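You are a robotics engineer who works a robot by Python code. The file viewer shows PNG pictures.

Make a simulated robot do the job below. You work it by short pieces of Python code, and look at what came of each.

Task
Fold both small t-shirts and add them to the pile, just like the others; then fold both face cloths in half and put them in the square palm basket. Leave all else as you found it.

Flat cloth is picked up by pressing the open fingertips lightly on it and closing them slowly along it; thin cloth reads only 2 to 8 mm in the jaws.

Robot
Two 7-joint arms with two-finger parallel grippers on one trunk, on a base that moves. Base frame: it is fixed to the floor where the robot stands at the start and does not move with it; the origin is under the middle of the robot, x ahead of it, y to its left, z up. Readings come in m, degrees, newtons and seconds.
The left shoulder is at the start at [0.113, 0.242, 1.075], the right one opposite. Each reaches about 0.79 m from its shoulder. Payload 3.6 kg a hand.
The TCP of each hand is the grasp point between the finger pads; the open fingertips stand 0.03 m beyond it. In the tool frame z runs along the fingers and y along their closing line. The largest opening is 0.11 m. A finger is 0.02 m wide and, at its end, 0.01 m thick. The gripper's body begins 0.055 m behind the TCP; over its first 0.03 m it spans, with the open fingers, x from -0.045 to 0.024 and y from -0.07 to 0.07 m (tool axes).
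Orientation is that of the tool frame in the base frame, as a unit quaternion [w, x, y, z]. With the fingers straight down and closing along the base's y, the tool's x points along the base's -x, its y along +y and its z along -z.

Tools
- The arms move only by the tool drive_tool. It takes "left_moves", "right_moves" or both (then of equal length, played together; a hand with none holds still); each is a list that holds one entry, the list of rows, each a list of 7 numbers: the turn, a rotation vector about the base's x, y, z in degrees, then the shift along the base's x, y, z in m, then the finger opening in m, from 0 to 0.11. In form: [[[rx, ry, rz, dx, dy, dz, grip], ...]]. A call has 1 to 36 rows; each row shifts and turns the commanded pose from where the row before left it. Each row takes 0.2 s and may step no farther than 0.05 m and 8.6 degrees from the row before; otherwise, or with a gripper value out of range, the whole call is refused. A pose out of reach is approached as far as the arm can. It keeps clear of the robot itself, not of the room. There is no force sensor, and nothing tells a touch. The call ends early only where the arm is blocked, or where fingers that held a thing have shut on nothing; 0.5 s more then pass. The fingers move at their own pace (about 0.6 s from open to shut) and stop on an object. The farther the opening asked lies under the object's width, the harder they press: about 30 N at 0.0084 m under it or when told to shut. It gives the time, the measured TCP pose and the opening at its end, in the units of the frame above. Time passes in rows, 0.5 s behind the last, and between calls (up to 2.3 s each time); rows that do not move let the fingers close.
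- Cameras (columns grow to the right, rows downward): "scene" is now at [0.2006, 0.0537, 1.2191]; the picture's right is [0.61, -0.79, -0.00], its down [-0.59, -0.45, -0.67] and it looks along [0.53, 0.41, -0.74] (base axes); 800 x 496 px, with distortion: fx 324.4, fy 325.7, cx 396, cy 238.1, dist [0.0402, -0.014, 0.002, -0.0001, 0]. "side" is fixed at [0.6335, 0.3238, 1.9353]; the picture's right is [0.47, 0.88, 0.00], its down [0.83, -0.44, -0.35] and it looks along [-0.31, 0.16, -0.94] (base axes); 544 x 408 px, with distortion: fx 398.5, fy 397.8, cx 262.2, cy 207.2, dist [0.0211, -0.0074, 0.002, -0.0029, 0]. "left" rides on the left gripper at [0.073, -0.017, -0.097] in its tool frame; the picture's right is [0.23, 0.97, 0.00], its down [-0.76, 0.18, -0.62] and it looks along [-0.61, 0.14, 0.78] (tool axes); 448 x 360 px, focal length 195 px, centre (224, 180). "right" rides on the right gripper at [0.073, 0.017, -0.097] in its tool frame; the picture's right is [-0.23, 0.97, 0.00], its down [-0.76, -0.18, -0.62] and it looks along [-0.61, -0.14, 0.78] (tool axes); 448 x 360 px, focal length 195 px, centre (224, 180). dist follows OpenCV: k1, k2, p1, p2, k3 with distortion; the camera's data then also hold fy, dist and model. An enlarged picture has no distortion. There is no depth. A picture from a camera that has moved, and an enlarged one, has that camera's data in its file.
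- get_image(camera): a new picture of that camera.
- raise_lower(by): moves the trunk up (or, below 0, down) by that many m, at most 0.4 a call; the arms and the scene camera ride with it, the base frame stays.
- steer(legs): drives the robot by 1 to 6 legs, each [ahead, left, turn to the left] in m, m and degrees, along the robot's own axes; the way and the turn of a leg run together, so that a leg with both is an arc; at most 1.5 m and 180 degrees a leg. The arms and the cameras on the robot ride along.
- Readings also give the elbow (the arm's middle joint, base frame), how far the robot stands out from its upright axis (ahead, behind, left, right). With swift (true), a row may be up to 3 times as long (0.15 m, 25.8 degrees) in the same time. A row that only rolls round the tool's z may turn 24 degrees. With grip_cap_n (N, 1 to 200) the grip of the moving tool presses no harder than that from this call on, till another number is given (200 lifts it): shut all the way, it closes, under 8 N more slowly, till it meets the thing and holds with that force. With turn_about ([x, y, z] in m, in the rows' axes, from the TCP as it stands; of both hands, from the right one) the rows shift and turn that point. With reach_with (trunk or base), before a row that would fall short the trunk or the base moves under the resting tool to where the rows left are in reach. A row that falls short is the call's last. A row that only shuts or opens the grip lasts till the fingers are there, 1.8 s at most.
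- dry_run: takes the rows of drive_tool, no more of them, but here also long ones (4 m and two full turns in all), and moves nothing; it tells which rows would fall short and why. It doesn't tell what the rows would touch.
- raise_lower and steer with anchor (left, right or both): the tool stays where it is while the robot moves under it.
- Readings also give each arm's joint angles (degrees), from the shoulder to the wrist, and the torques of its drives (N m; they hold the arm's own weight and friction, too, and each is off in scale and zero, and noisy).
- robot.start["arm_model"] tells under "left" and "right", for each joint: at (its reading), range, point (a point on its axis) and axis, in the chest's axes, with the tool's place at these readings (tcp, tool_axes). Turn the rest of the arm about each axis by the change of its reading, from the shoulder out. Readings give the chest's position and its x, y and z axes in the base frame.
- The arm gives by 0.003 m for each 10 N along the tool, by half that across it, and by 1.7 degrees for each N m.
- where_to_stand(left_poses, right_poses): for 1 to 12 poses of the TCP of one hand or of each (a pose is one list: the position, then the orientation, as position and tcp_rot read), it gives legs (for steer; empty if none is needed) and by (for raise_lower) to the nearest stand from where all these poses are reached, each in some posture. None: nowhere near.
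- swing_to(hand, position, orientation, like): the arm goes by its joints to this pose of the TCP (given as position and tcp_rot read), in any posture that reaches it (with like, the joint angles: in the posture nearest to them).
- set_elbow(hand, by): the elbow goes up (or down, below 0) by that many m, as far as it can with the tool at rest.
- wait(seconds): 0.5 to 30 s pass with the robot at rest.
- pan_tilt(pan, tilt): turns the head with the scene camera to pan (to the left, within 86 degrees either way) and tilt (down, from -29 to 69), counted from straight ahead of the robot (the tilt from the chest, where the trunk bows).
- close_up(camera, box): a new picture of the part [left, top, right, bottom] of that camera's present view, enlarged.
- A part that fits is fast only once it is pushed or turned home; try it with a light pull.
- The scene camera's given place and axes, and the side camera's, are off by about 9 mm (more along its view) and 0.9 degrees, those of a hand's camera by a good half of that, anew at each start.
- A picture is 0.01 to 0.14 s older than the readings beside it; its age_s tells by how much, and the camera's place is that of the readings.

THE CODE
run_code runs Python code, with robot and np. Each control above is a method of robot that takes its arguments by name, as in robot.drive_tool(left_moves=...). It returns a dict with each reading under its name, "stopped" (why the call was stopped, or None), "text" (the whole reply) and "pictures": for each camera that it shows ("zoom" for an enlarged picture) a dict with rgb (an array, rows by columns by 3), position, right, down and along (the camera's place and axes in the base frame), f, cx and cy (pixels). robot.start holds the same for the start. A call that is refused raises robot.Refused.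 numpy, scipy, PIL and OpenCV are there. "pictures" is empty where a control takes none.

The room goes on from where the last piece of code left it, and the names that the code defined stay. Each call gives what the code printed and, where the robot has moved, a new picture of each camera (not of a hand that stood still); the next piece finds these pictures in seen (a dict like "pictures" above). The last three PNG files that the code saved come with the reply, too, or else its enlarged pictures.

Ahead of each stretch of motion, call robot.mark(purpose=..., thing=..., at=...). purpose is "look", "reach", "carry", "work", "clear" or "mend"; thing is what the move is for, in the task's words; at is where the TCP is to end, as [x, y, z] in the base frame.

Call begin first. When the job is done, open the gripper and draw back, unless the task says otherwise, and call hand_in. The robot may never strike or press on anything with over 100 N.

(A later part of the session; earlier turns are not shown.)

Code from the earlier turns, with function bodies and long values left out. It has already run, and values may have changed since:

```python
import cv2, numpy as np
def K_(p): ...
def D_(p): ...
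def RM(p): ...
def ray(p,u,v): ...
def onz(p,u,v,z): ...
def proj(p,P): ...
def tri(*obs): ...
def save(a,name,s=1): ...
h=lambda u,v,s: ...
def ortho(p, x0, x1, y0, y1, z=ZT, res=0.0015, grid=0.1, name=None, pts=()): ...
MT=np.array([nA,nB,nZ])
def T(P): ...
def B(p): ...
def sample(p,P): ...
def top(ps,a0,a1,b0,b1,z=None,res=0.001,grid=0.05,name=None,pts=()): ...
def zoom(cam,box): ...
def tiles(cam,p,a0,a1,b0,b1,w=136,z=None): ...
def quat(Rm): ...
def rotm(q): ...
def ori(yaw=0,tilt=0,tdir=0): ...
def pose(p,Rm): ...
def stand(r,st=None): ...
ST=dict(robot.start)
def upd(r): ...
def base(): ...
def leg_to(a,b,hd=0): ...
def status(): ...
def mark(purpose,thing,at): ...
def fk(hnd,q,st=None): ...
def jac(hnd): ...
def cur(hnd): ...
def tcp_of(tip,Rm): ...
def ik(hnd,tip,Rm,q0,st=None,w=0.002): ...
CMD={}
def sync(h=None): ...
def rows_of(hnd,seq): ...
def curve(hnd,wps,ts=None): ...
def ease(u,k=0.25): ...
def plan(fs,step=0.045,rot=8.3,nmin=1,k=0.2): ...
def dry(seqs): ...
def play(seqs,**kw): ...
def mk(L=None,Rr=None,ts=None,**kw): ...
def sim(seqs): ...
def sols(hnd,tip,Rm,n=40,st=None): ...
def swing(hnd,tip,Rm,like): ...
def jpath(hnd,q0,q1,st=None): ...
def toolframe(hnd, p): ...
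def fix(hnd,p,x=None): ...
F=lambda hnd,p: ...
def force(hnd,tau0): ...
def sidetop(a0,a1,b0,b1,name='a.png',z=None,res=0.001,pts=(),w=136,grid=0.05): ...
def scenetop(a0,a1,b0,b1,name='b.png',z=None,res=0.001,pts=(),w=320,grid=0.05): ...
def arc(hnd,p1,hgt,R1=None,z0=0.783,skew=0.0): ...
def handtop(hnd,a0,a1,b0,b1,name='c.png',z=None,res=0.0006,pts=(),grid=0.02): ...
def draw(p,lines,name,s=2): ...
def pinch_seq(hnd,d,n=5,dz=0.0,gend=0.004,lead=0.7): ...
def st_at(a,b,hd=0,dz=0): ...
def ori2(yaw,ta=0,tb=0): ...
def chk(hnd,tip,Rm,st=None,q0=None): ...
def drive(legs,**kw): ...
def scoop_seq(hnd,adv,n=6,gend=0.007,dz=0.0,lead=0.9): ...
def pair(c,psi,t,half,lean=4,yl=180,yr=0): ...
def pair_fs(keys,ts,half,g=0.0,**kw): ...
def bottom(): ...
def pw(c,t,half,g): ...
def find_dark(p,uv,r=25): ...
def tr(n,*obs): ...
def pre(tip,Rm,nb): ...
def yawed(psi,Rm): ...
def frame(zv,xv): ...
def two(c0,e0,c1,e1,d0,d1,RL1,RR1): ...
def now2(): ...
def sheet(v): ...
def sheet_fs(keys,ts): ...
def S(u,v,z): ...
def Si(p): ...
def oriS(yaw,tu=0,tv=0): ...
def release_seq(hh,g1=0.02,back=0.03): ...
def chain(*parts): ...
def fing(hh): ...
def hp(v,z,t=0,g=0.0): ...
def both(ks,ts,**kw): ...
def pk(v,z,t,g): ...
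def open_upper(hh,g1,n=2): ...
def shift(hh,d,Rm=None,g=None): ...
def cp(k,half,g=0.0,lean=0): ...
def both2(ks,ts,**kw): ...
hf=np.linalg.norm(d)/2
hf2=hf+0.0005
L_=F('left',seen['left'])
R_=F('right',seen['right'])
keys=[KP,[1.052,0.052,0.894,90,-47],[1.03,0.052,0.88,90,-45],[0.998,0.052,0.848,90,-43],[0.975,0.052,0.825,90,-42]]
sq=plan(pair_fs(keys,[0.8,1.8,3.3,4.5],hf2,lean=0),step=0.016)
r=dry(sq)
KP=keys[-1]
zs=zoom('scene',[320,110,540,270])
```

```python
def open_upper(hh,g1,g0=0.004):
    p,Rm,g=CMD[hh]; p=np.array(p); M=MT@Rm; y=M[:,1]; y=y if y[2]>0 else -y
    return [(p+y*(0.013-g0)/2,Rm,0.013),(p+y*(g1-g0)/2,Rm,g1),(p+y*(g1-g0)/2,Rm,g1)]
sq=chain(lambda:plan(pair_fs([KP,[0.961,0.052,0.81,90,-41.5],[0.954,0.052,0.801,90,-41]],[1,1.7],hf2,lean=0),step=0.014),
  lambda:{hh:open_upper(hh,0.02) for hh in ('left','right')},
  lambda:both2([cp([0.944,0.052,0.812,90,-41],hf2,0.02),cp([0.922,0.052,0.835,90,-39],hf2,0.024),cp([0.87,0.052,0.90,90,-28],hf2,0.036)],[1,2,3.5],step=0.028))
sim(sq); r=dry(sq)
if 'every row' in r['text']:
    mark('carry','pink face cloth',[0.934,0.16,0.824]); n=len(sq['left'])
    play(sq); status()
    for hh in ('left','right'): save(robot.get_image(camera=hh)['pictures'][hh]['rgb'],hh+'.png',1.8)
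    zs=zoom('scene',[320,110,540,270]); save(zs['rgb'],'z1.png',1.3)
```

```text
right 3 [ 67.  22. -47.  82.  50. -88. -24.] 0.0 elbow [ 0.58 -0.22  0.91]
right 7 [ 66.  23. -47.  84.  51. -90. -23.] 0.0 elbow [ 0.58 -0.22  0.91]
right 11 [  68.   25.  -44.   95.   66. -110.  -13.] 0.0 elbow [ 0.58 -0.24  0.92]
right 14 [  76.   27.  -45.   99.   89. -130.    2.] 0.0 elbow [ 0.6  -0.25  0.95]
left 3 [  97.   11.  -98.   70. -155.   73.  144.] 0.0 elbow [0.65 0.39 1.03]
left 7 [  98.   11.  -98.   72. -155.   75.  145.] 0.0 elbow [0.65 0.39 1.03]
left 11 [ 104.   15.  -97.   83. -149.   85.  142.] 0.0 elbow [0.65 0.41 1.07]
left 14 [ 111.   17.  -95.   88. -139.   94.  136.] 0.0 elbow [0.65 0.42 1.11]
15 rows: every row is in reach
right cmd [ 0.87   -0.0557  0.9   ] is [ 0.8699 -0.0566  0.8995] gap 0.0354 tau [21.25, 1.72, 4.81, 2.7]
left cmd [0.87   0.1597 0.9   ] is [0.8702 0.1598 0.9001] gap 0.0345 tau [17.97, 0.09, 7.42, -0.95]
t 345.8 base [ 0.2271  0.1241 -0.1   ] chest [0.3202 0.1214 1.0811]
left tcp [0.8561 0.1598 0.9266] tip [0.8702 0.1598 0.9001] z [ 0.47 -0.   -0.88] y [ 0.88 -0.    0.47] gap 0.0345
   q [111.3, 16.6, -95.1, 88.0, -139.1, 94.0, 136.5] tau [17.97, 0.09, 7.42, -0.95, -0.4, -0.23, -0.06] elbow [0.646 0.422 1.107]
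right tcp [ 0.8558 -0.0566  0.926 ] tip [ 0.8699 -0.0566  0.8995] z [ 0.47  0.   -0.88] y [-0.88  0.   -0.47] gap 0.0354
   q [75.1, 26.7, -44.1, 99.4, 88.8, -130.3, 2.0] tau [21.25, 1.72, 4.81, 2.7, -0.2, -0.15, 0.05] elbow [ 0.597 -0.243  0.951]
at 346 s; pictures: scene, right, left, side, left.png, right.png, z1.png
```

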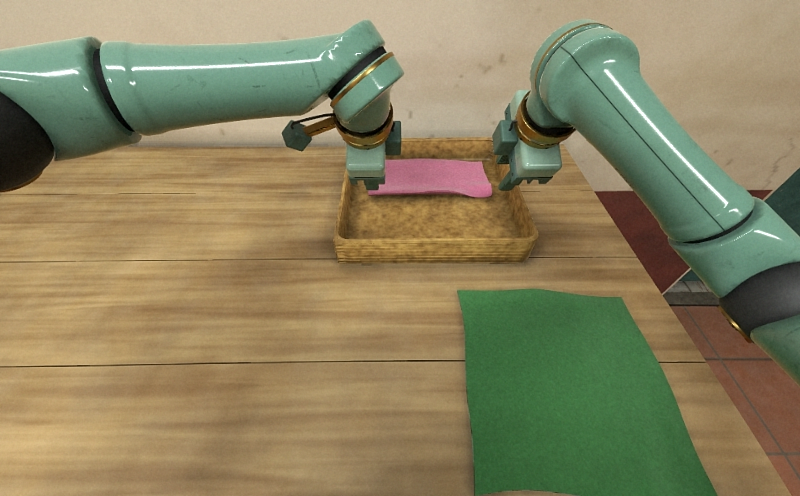

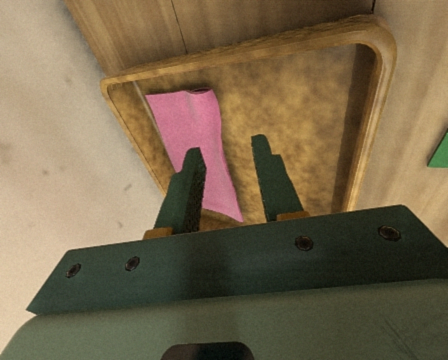

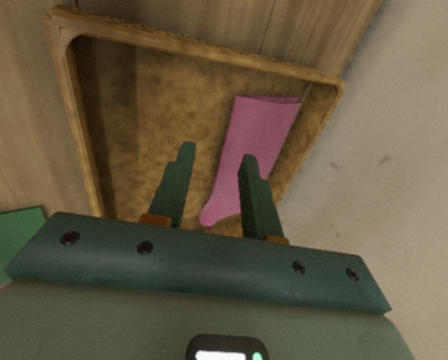

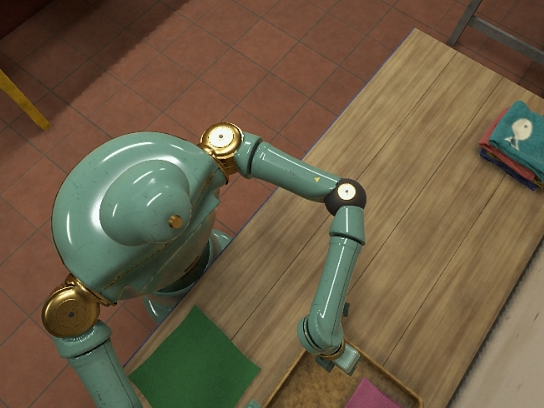

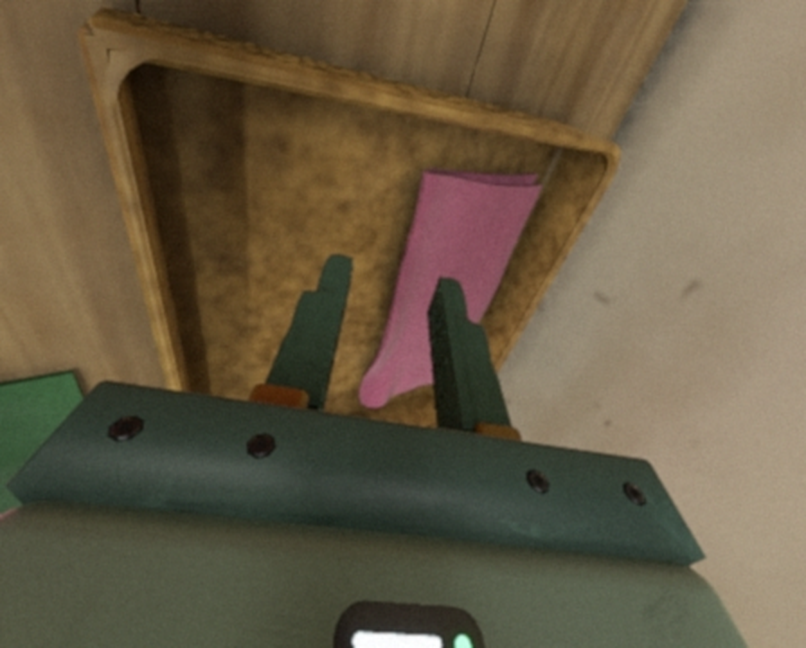

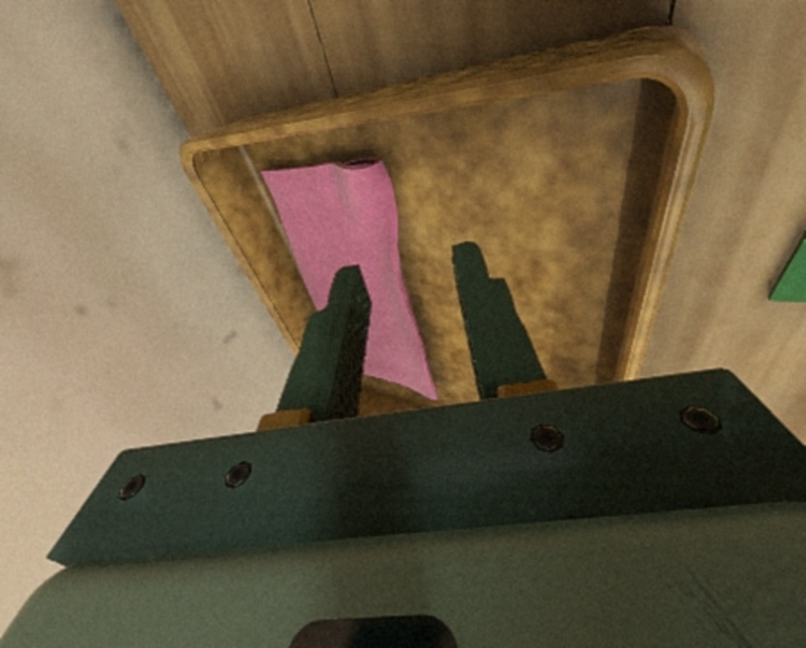

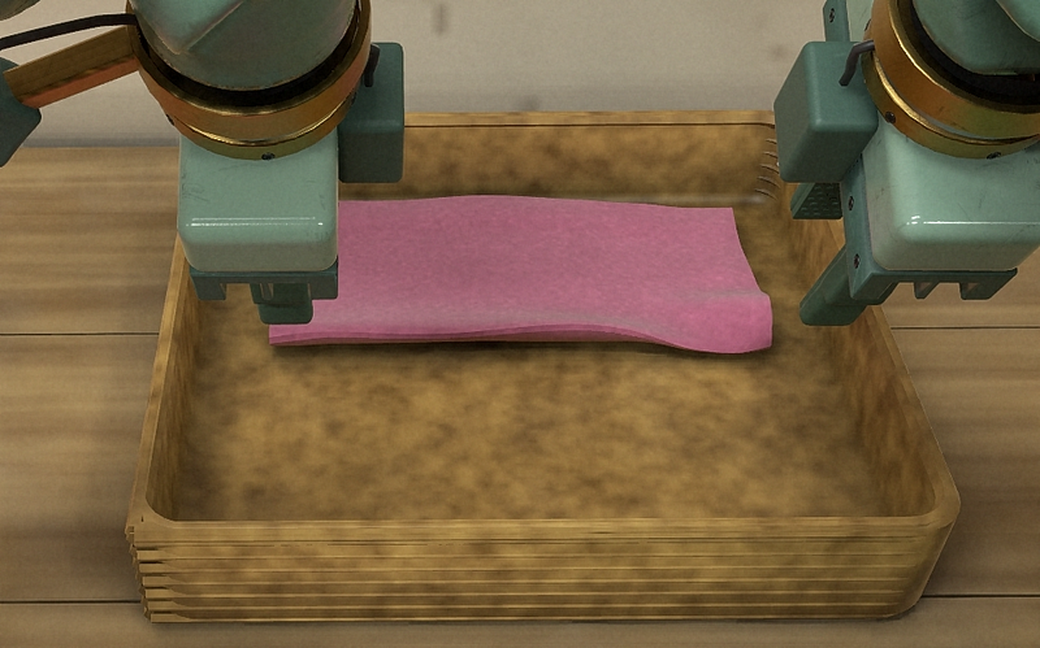

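```python
save(zoom('right',[130,70,240,158])['rgb'],'zr.png',1.8); save(zoom('left',[215,70,325,158])['rgb'],'zl.png',1.8)
handtop('left',0.78,1.12,-0.12,0.23,'c.png',z=0.787,res=0.0005,grid=0.05)
for bb in [(0.227,0.02,0)]:
  st=st_at(*bb); qs={hh:None for hh in ('left','right')}
  for k in [[0.70,-0.09,0.88,88,-10],[0.595,-0.102,0.78,87.3,0],[0.62,-0.09,0.93,88,0],[0.8,0.02,0.98,90,-20],[0.95,0.052,0.93,90,-30],[0.95,0.052,0.895,90,-30],[0.84,0.052,0.80,90,-20]]:
    for i,hh in enumerate(('left','right')):
        p,Rm,_=cp(k,hf)[i]; qs[hh]=chk(hh,p.round(3),Rm,st,qs[hh])
```

```text
left [0.704 0.017 0.88 ] [ 110.   14.  -92.  107. -129.  107.  147.] err 0.0 elbow [0.65 0.31 1.1 ]
right [ 0.696 -0.197  0.88 ] [  84.   50.  -62.  127.  125. -132.   30.] err 0.0 elbow [ 0.55 -0.45  1.01]
left [0.6   0.005 0.78 ] [  96.   11.  -97.  115. -134.  104.  160.] err 0.0 elbow [0.65 0.29 1.03]
right [ 0.59  -0.209  0.78 ] [  66.   59.  -65.  139.  112. -122.   29.] err 0.0 elbow [ 0.49 -0.48  0.97]
left [0.624 0.017 0.93 ] [ 113.   14.  -84.  113. -119.  116.  149.] err 0.0 elbow [0.65 0.3  1.12]
right [ 0.616 -0.197  0.93 ] [ 101.   55.  -69.  134.  149. -131.   40.] err 0.0 elbow [ 0.54 -0.47  1.07]
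left [0.8   0.127 0.98 ] [ 121.   31.  -90.  102. -128.  108.  128.] err 0.0 elbow [0.61 0.39 1.15]
right [ 0.8   -0.087  0.98 ] [ 103.   26.  -67.  102.  123. -135.   29.] err 0.0 elbow [ 0.63 -0.34  1.08]
left [0.95  0.159 0.93 ] [ 111.   25.  -92.   75. -134.   87.  118.] err 0.0 elbow [0.63 0.36 1.11]
right [ 0.95  -0.055  0.93 ] [  99.   12.  -71.   67.   86. -103.   -7.] err 0.0 elbow [ 0.65 -0.26  1.06]
left [0.95  0.159 0.895] [ 107.   25.  -92.   75. -136.   84.  121.] err 0.0 elbow [0.63 0.36 1.09]
right [ 0.95  -0.055  0.895] [  96.   12.  -72.   68.   82. -100.   -7.] err 0.0 elbow [ 0.65 -0.26  1.04]
left [0.84  0.159 0.8  ] [ 100.   33.  -96.   97. -139.   88.  133.] err 0.0 elbow [0.62 0.4  1.05]
right [ 0.84  -0.055  0.8  ] [  88.   21.  -79.   90.   89. -105.   10.] err 0.0 elbow [ 0.63 -0.31  0.99]
at 346 s; pictures: zr.png, zl.png, c.png
```

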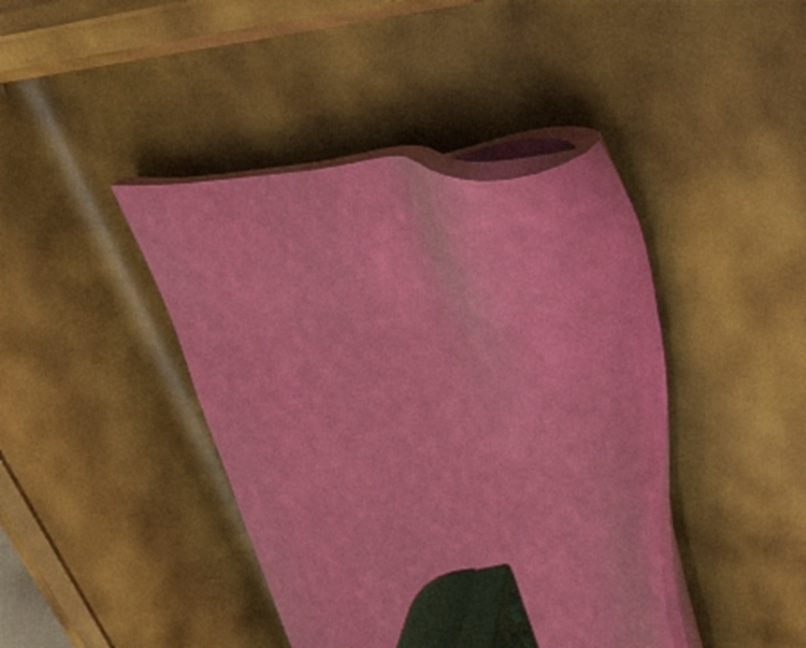

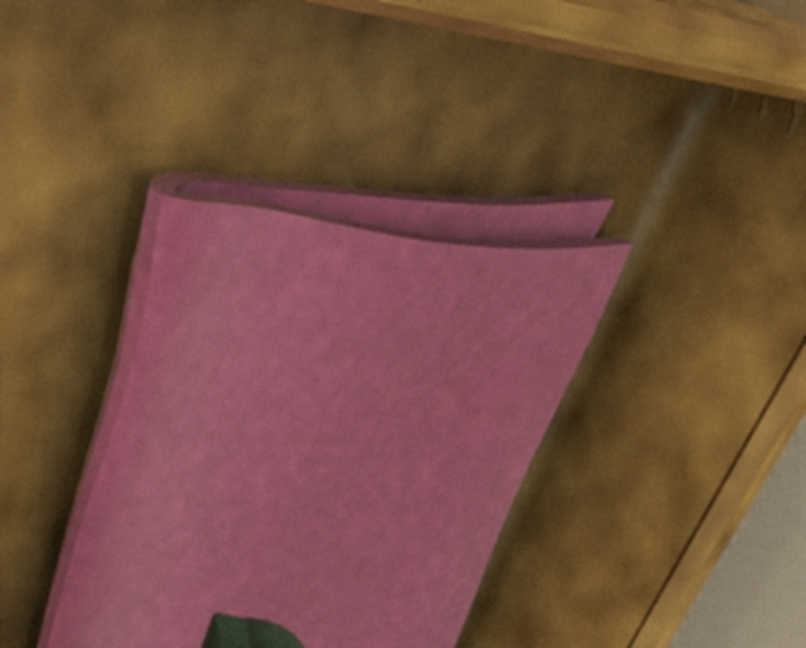

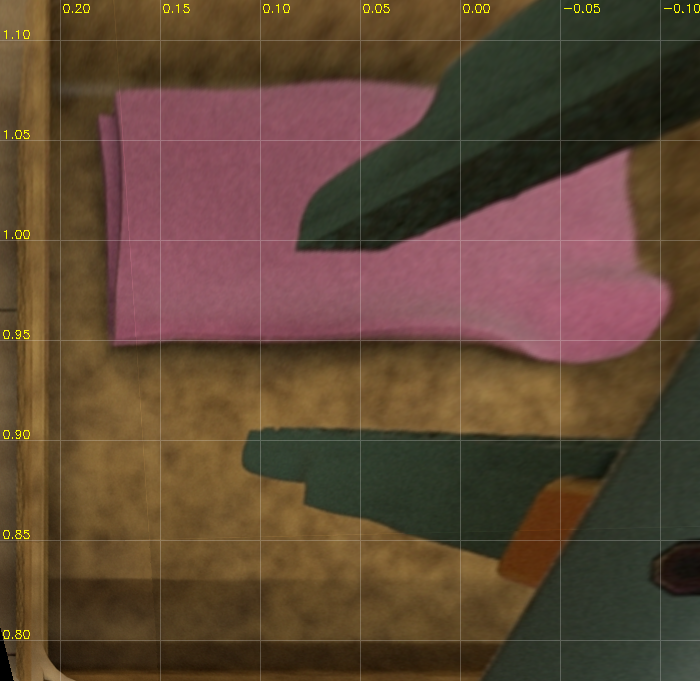

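```python
mark('reach','green face cloth',[0.60,0.005,0.83])
r=drive([leg_to(0.226,0.02,0)]); print(CMD['left'][0],CMD['right'][0])
scenetop(0.46,0.78,-0.30,0.10,'b.png',z=0.782,res=0.0005)
sq=both2([cp([0.72,-0.075,0.89,88.5,-14],0.107,0.036),cp([0.62,-0.098,0.84,87.5,-3],0.107,0.036),cp([0.594,-0.101,0.803,87.3,0],0.107,0.036)],[1.5,2.6,3.3],step=0.04); sim(sq); r=dry(sq)
```

```text
base [0.2275 0.015  0.1   ]
[0.8686 0.0575 0.9003] [ 0.8693 -0.1585  0.8999]
left 3 [ 113.   18.  -94.  102. -134.  103.  142.] 0.0 elbow [0.64 0.33 1.11]
left 7 [ 106.   13.  -92.  114. -130.  108.  154.] 0.0 elbow [0.65 0.3  1.08]
left 11 [  99.   11.  -95.  116. -132.  106.  159.] 0.0 elbow [0.65 0.29 1.04]
right 3 [  80.   40.  -54.  117.  114. -137.   25.] 0.0 elbow [ 0.58 -0.41  0.99]
right 7 [  78.   55.  -60.  137.  127. -132.   37.] 0.0 elbow [ 0.52 -0.47  1.  ]
right 11 [  67.   58.  -61.  141.  120. -128.   34.] 0.0 elbow [ 0.49 -0.48  0.97]
12 rows: every row is in reach
at 347 s; pictures: scene, right, left, side, b.png
```

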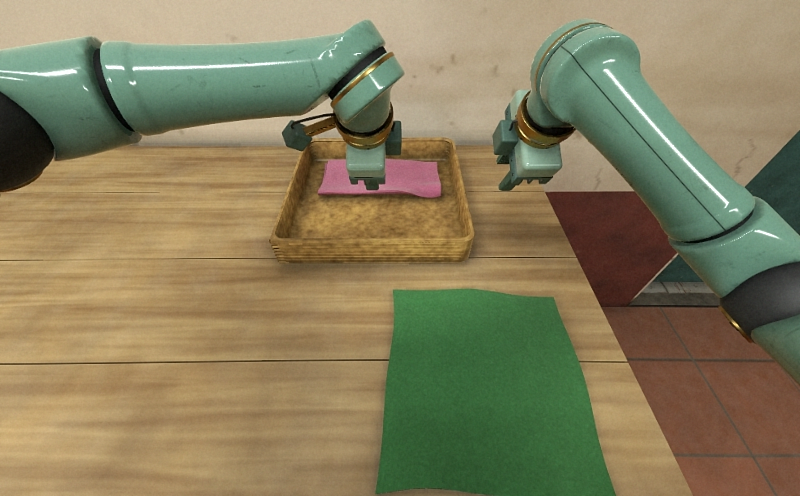

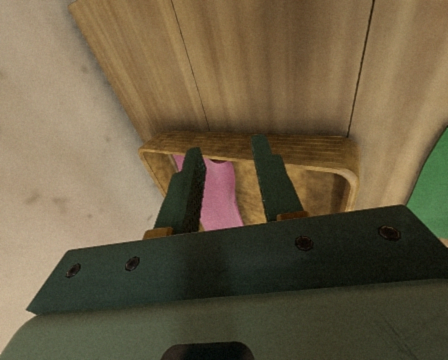

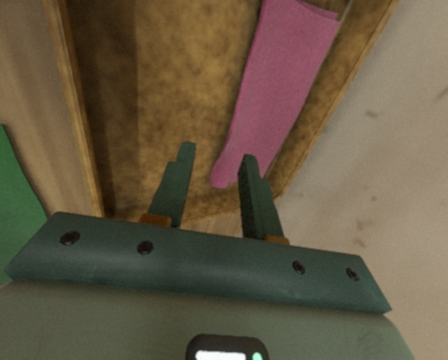

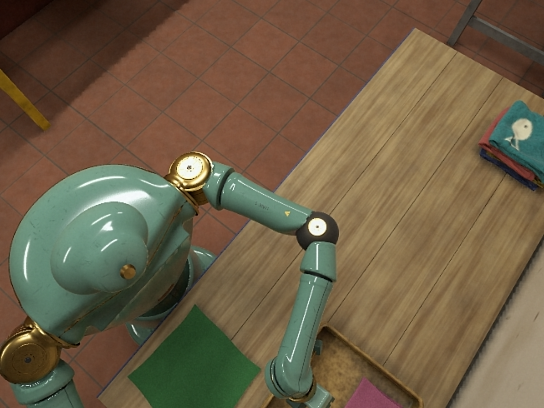

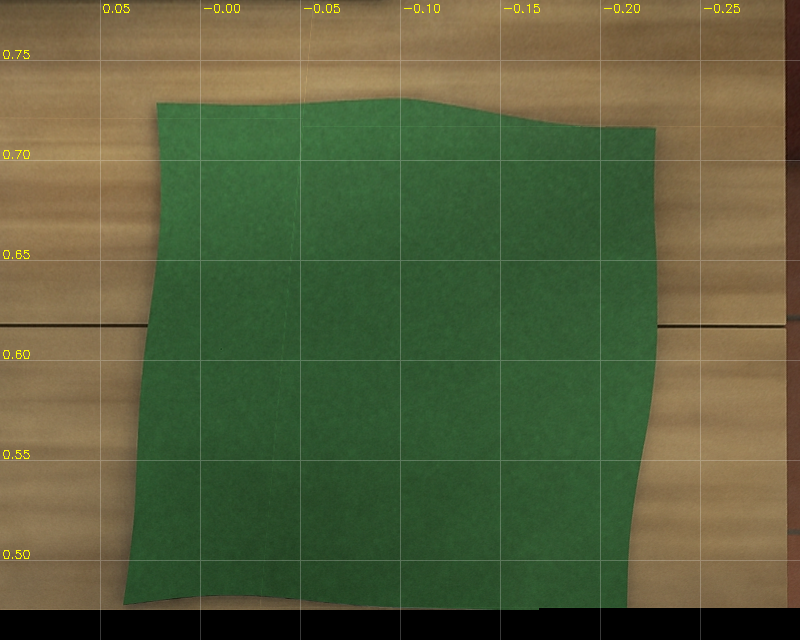

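```python
sq=both2([cp([0.72,-0.075,0.89,88.5,-14],0.107,0.036),cp([0.62,-0.097,0.84,88,-3],0.107,0.036),cp([0.593,-0.099,0.803,88,0],0.107,0.036)],[1.5,2.6,3.3],step=0.04); r=dry(sq)
if 'every row' in r['text']:
    play(sq); tau0={hh:list(ST[hh+'_joint torques']) for hh in ('left','right')}; status()
    handtop('left',0.44,0.75,-0.08,0.08,'c.png',z=0.782,res=0.0004,pts=[q[:2] for q in fing('left')])
    handtop('right',0.44,0.75,-0.28,-0.12,'d.png',z=0.782,res=0.0004,pts=[q[:2] for q in fing('right')])
    print(fing('left'),fing('right'))
```

```text
12 rows: every row is in reach
left cmd [0.5967 0.0079 0.803 ] is [0.5961 0.0081 0.8032] gap 0.0345 tau [14.51, 0.52, 7.58, 0.58]
right cmd [ 0.5893 -0.2059  0.803 ] is [ 0.589  -0.2059  0.8031] gap 0.0354 tau [12.68, 3.66, 4.52, 1.42]
t 350.1 base [0.2276 0.015  0.1   ] chest [0.3184 0.017  1.0814]
left tcp [0.5961 0.0081 0.8332] tip [0.5961 0.0081 0.8032] z [ 0.  0. -1.] y [ 1.   -0.03  0.  ] gap 0.0345
   q [98.3, 11.6, -94.3, 117.0, -132.3, 106.6, 159.9] tau [14.51, 0.52, 7.58, 0.58, 0.13, 0.07, 0.01] elbow [0.646 0.292 1.038]
right tcp [ 0.589  -0.2057  0.8331] tip [ 0.589  -0.2059  0.8031] z [ 0. -0. -1.] y [-1.    0.03 -0.  ] gap 0.0354
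   q [65.6, 57.0, -59.7, 140.7, 120.5, -129.5, 35.0] tau [12.68, 3.66, 4.52, 1.42, 0.06, -0.15, -0.02] elbow [ 0.495 -0.472  0.967]
[array([0.6133, 0.0075, 0.8032]), array([0.5788, 0.0087, 0.8032]), array([0.6233, 0.0071, 0.8032]), array([0.5688, 0.009 , 0.8032])] [array([ 0.5713, -0.2053,  0.8031]), array([ 0.6067, -0.2065,  0.8031]), array([ 0.5613, -0.2049,  0.8031]), array([ 0.6167, -0.2068,  0.8031])]
at 350 s; pictures: scene, right, left, side, c.png, d.png
```

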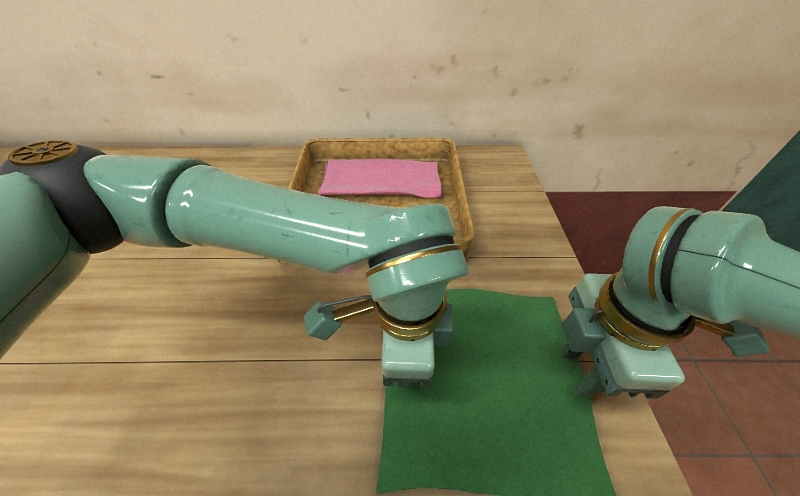

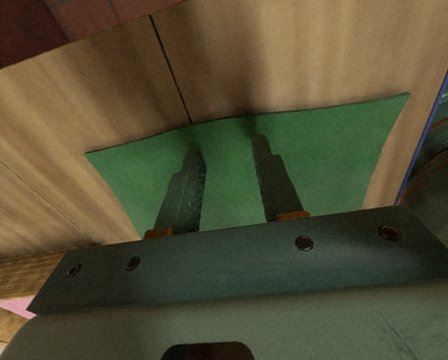

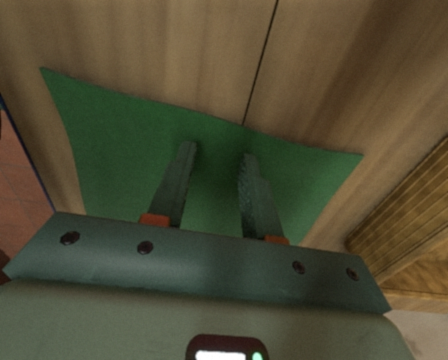

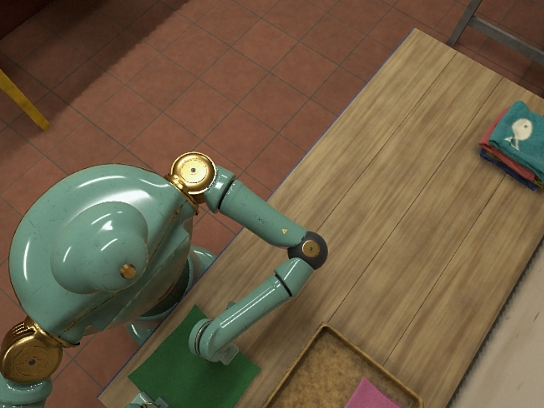

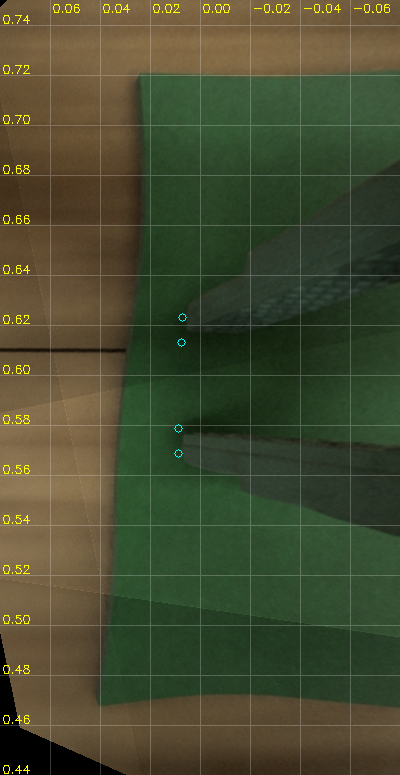

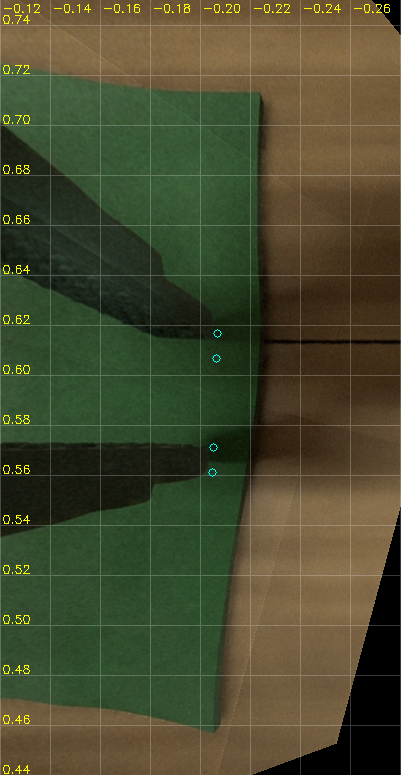

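```python
RL=CMD['left'][1];RR=CMD['right'][1]
mark('reach','green face cloth',[0.598,0.011,0.81])
sq=mk(L=[([0.5985,0.011,0.791],RL,0.036),([0.5985,0.011,0.780],RL,0.036)],Rr=[([0.5897,-0.2035,0.791],RR,0.036),([0.5897,-0.2035,0.7792],RR,0.036)],ts=[1,2],step=0.012)
play(sq); print([force(hh,tau0[hh]).round(1) for hh in ('left','right')])
sq={hh:pinch_seq(hh,[0,0],n=6,gend=0.005,lead=0.0) for hh in ('left','right')}
play(sq); print([force(hh,tau0[hh]).round(1) for hh in ('left','right')])
handtop('left',0.44,0.75,-0.08,0.08,'c.png',z=0.782,res=0.0004,pts=[cur('left')[0][:2]])
handtop('right',0.44,0.75,-0.28,-0.12,'d.png',z=0.782,res=0.0004,pts=[cur('right')[0][:2]])
```

```text
left cmd [0.5985 0.011  0.78  ] is [0.5975 0.0115 0.7839] gap 0.0345 tau [10.18, 0.33, 4.19, 0.23]
right cmd [ 0.5897 -0.2035  0.7792] is [ 0.5893 -0.2035  0.7832] gap 0.0352 tau [8.16, 4.25, 3.01, 0.5]
[array([ 1.3,  2.1, 13.8]), array([ 2. ,  1.2, 11.1])]
left cmd [0.5985 0.011  0.78  ] is [0.5979 0.0109 0.784 ] gap 0.005 tau [10.64, 0.4, 4.11, 0.61]
right cmd [ 0.5897 -0.2035  0.7792] is [ 0.5898 -0.203   0.7833] gap 0.0042 tau [8.23, 4.91, 2.87, 0.95]
[array([ 2.3,  0.4, 11.9]), array([4.4, 3.2, 8.7])]
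at 354 s; pictures: scene, right, left, side, c.png, d.png
```

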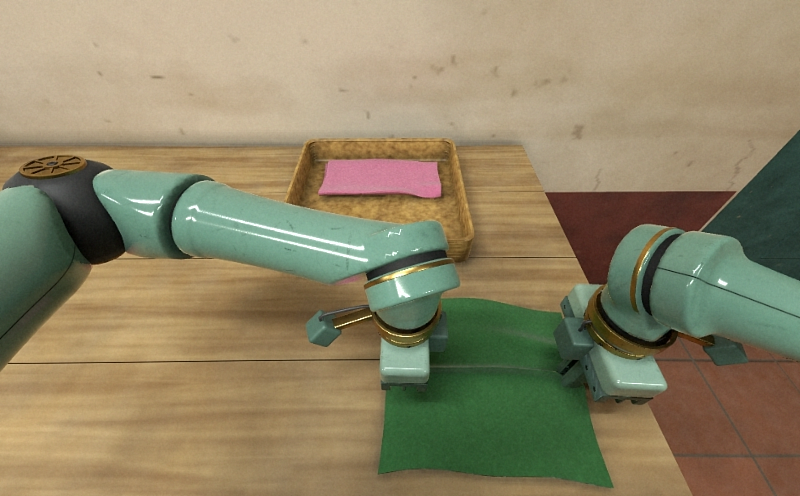

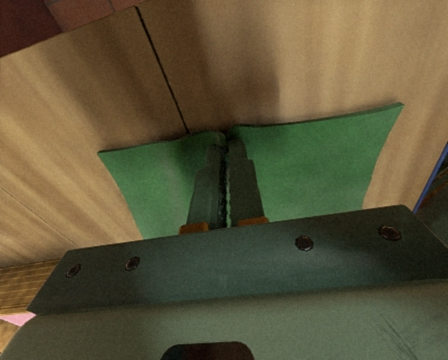

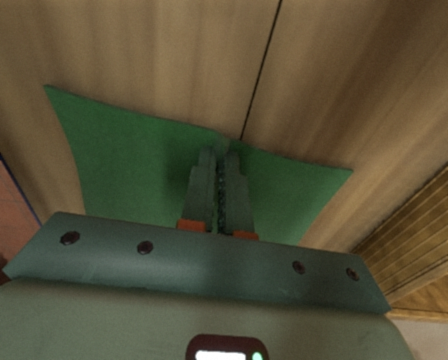

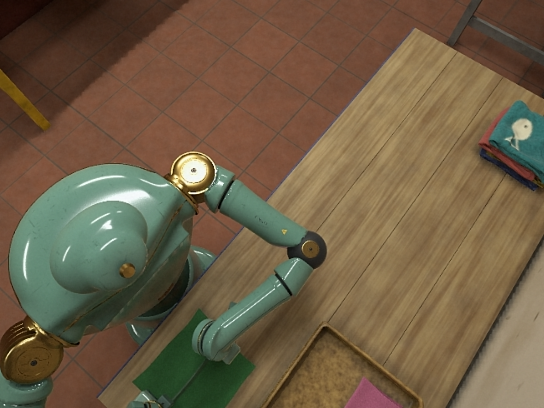

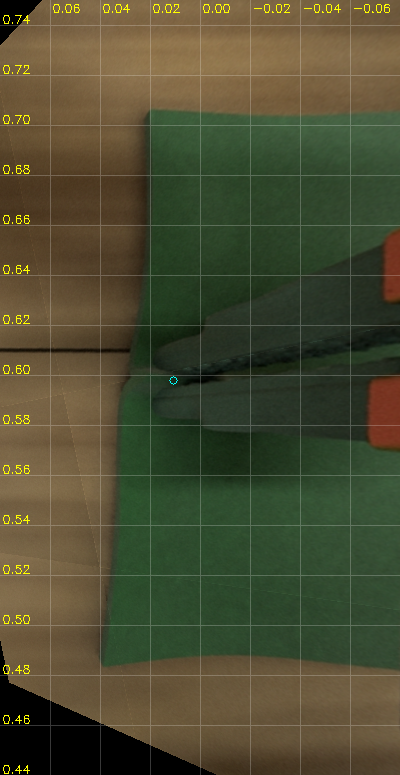

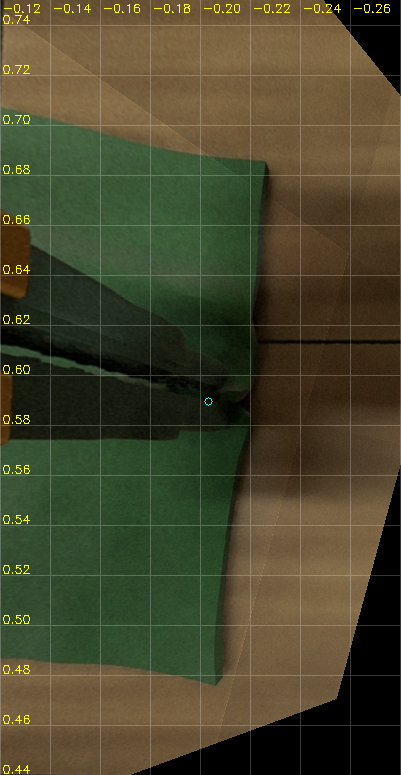

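```python
pl=np.array(CMD['left'][0]);pr=np.array(CMD['right'][0]); c0=(pl+pr)/2; d=pl-pr; hf=np.linalg.norm(d)/2; ps=np.degrees(np.arctan2(d[1],d[0])); print(c0,hf,ps); hf2=hf+0.0005
keys=[[*c0,ps,0],[c0[0]+0.003,c0[1],0.86,ps,0],[0.62,-0.088,0.93,88,-3],[0.72,-0.02,0.975,89,-14],[0.84,0.045,0.978,90,-27],[0.925,0.052,0.95,90,-36],[0.94,0.052,0.912,90,-38]]
sq=plan(pair_fs(keys,[1.3,2.4,3.8,5.2,6.3,7.1],hf2,lean=0),step=0.033); sim(sq); r=dry(sq)
sv={hh:np.array(ST[hh+'_joint angles'],float) for hh in ('left','right')}
for i,hh in enumerate(('left','right')):
    q=sv[hh]
    for p,Rm,g in sq[hh]: q,e=ik(hh,p,Rm,q)
    for k in [[0.905,0.052,0.88,90,-39],[0.873,0.052,0.848,90,-40],[0.846,0.052,0.819,90,-40],[0.82,0.052,0.88,90,-30]]:
        p,Rm,_=cp(k,hf2)[i]; q=chk(hh,p.round(3),Rm,None,q)
```

```text
[ 0.5941 -0.0962  0.7796] 0.10734096375568836 87.65072135251987
left 3 [  99.   12.  -94.  117. -132.  107.  159.] 0.0 elbow [0.64 0.3  1.04]
left 7 [ 107.   13.  -87.  117. -124.  113.  155.] 0.0 elbow [0.65 0.3  1.09]
left 11 [ 117.   18.  -84.  114. -121.  116.  146.] 0.0 elbow [0.63 0.33 1.14]
left 15 [ 121.   29.  -88.  109. -127.  111.  133.] 0.0 elbow [0.61 0.39 1.16]
left 19 [ 118.   33.  -91.   97. -135.   99.  125.] 0.0 elbow [0.61 0.4  1.14]
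left 23 [ 110.   29.  -91.   87. -143.   86.  127.] 0.0 elbow [0.62 0.39 1.1 ]
left 27 [ 107.   29.  -92.   86. -145.   83.  129.] 0.0 elbow [0.62 0.38 1.09]
right 3 [  66.   56.  -59.  140.  122. -130.   36.] 0.0 elbow [ 0.5  -0.47  0.97]
right 7 [  85.   57.  -61.  140.  141. -134.   43.] 0.0 elbow [ 0.52 -0.47  1.02]
right 11 [ 100.   49.  -64.  131.  150. -139.   46.] 0.0 elbow [ 0.56 -0.44  1.07]
right 15 [  99.   30.  -63.  112.  134. -145.   43.] 0.0 elbow [ 0.62 -0.36  1.06]
right 19 [  89.   13.  -51.   92.  100. -143.   20.] 0.0 elbow [ 0.64 -0.27  1.01]
right 23 [  85.   11.  -52.   81.   70. -116.   -4.] 0.0 elbow [ 0.64 -0.26  0.99]
right 27 [  83.   11.  -54.   80.   66. -111.   -6.] 0.0 elbow [ 0.63 -0.26  0.98]
28 rows: every row is in reach
left [0.905 0.16  0.88 ] [ 104.   33.  -94.   97. -152.   84.  137.] err 0.0 elbow [0.61 0.4  1.07]
left [0.873 0.16  0.848] [ 101.   36.  -96.  105. -159.   85.  144.] err 0.0 elbow [0.61 0.42 1.06]
left [0.846 0.16  0.819] [ 103.   36. -104.  110. -162.   82.  154.] err 0.0 elbow [0.6  0.42 1.06]
left [0.82 0.16 0.88] [ 111.   37.  -99.  111. -143.   90.  142.] err 0.0 elbow [0.6  0.43 1.1 ]
right [ 0.905 -0.056  0.88 ] [  77.   15.  -56.   91.   64. -113.    0.] err 0.0 elbow [ 0.62 -0.28  0.95]
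right [ 0.873 -0.056  0.848] [  71.   17.  -58.   99.   60. -114.    5.] err 0.0 elbow [ 0.6  -0.29  0.92]
right [ 0.846 -0.056  0.819] [  67.   19.  -60.  104.   57. -114.    9.] err 0.0 elbow [ 0.58 -0.3   0.9 ]
right [ 0.82  -0.056  0.88 ] [  80.   20.  -61.  106.   88. -130.   23.] err 0.0 elbow [ 0.62 -0.31  0.96]
at 354 s; pictures: scene, side
```

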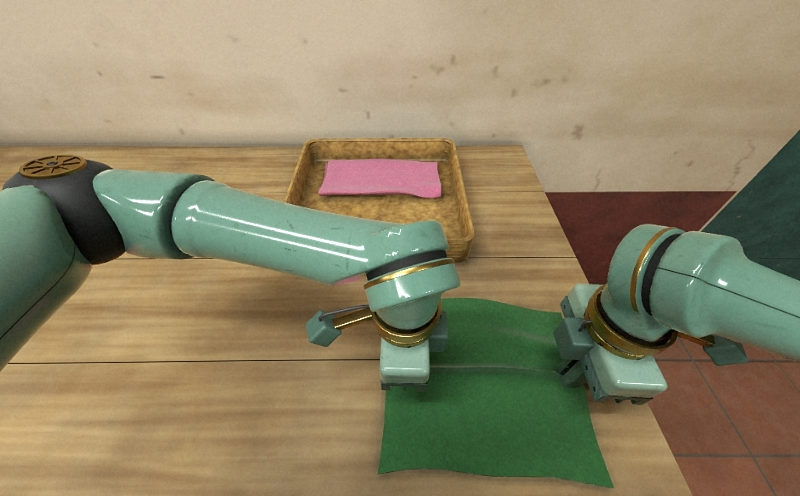

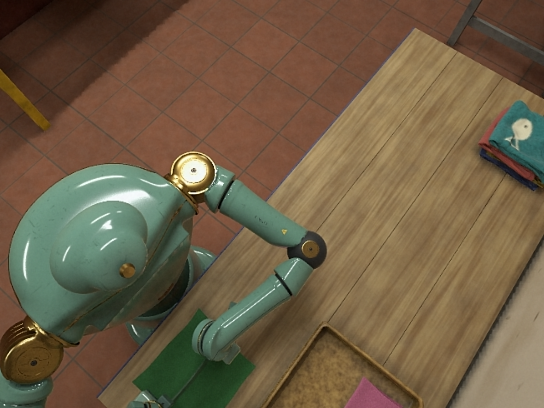

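```python
mark('work','green face cloth',[0.92,0.16,0.935]); play(sq); KP=keys[-1]
for hh in ('left','right'): save(robot.get_image(camera=hh)['pictures'][hh]['rgb'],hh+'.png',1.8)
zs=zoom('scene',[260,90,490,270]); save(zs['rgb'],'z1.png',1.3)
```

```text
left cmd [0.94   0.1598 0.912 ] is [0.9392 0.1599 0.9118] gap 0.0046 tau [17.93, 0.54, 7.72, -1.29]
right cmd [ 0.94   -0.0558  0.912 ] is [ 0.9394 -0.0553  0.9118] gap 0.004 tau [22.67, -0.82, 4.91, 2.32]
at 361 s; pictures: scene, right, left, side, left.png, right.png, z1.png
```

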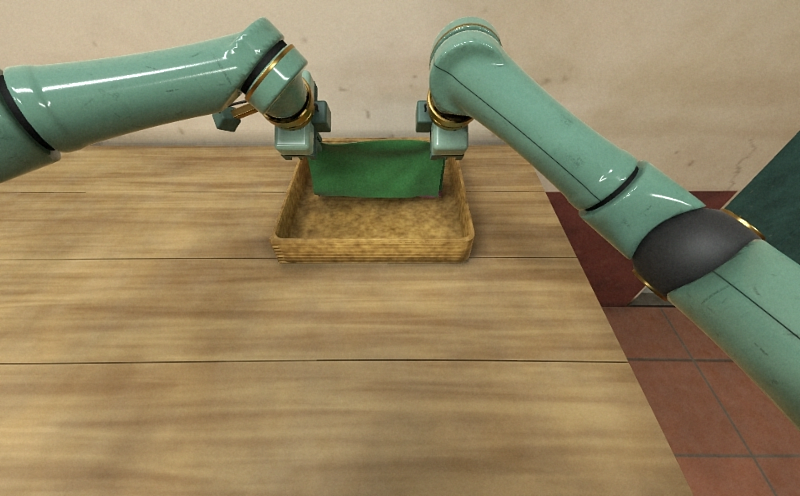

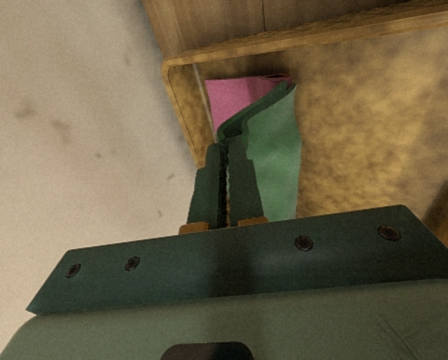

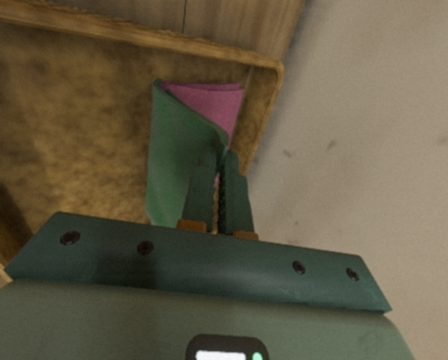

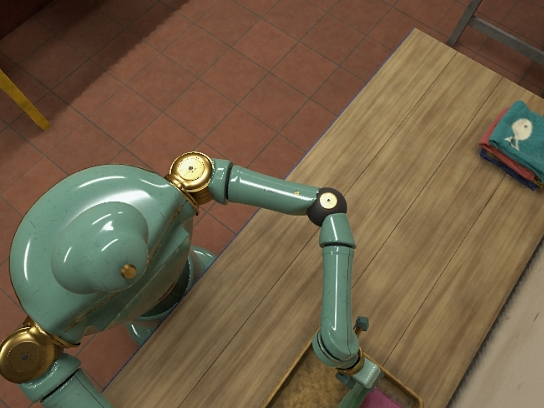

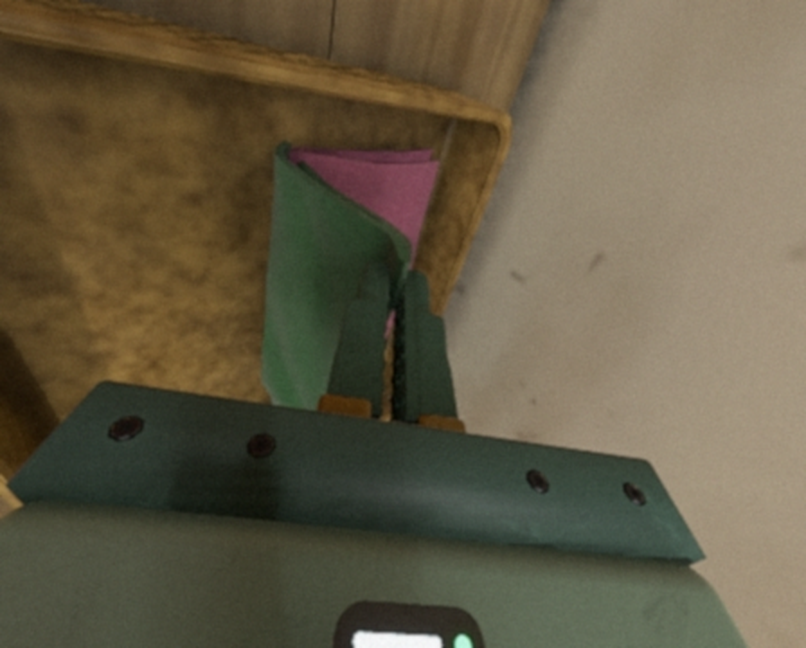

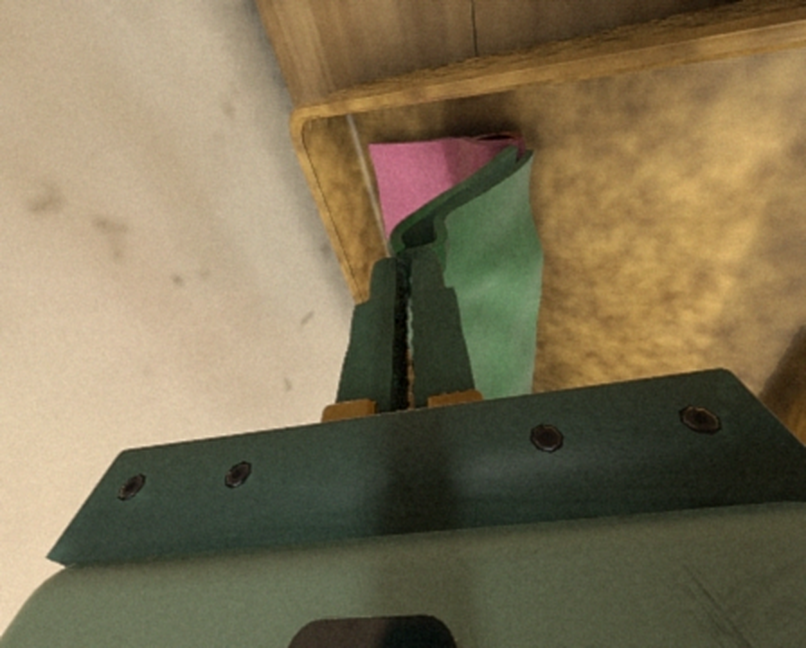

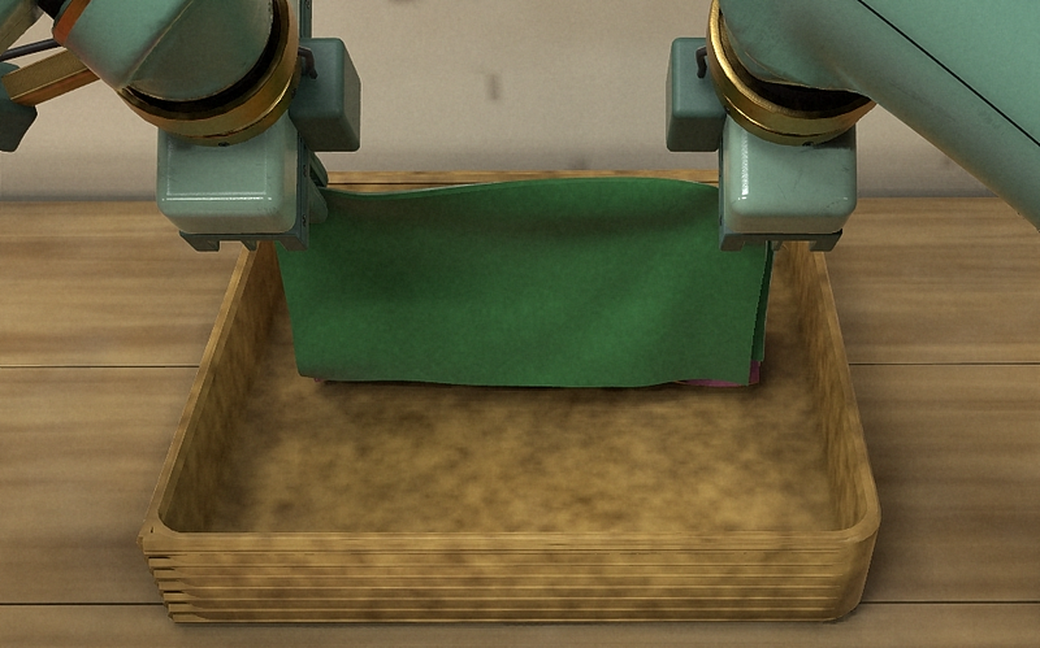

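```python
zl=zoom('left',[125,55,235,143]); save(zl['rgb'],'zl.png',1.8); zr=zoom('right',[220,55,330,143]); save(zr['rgb'],'zr.png',1.8)
z2=zoom('scene',[300,160,460,215]); save(z2['rgb'],'z2.png',1.5)
L_=F('left',seen['left']);R_=F('right',seen['right'])
tr('cloth R',(zs,*h(748,385,1.3)),(R_,*h(531,151,1.8)))
tr('cloth R far',(zs,*h(763,361,1.3)),(R_,*h(514,147,1.8)))
tr('cloth L',(zs,*h(299,374,1.3)),(L_,*h(281,144,1.8)))
```

```text
cloth R [ 0.937 -0.066  0.795] [0.0017, 0.0017]
cloth R far [ 0.94  -0.073  0.81 ] [0.0018, 0.0018]
cloth L [0.938 0.179 0.8  ] [0.0013, 0.0013]
at 361 s; pictures: zl.png, zr.png, z2.png
```

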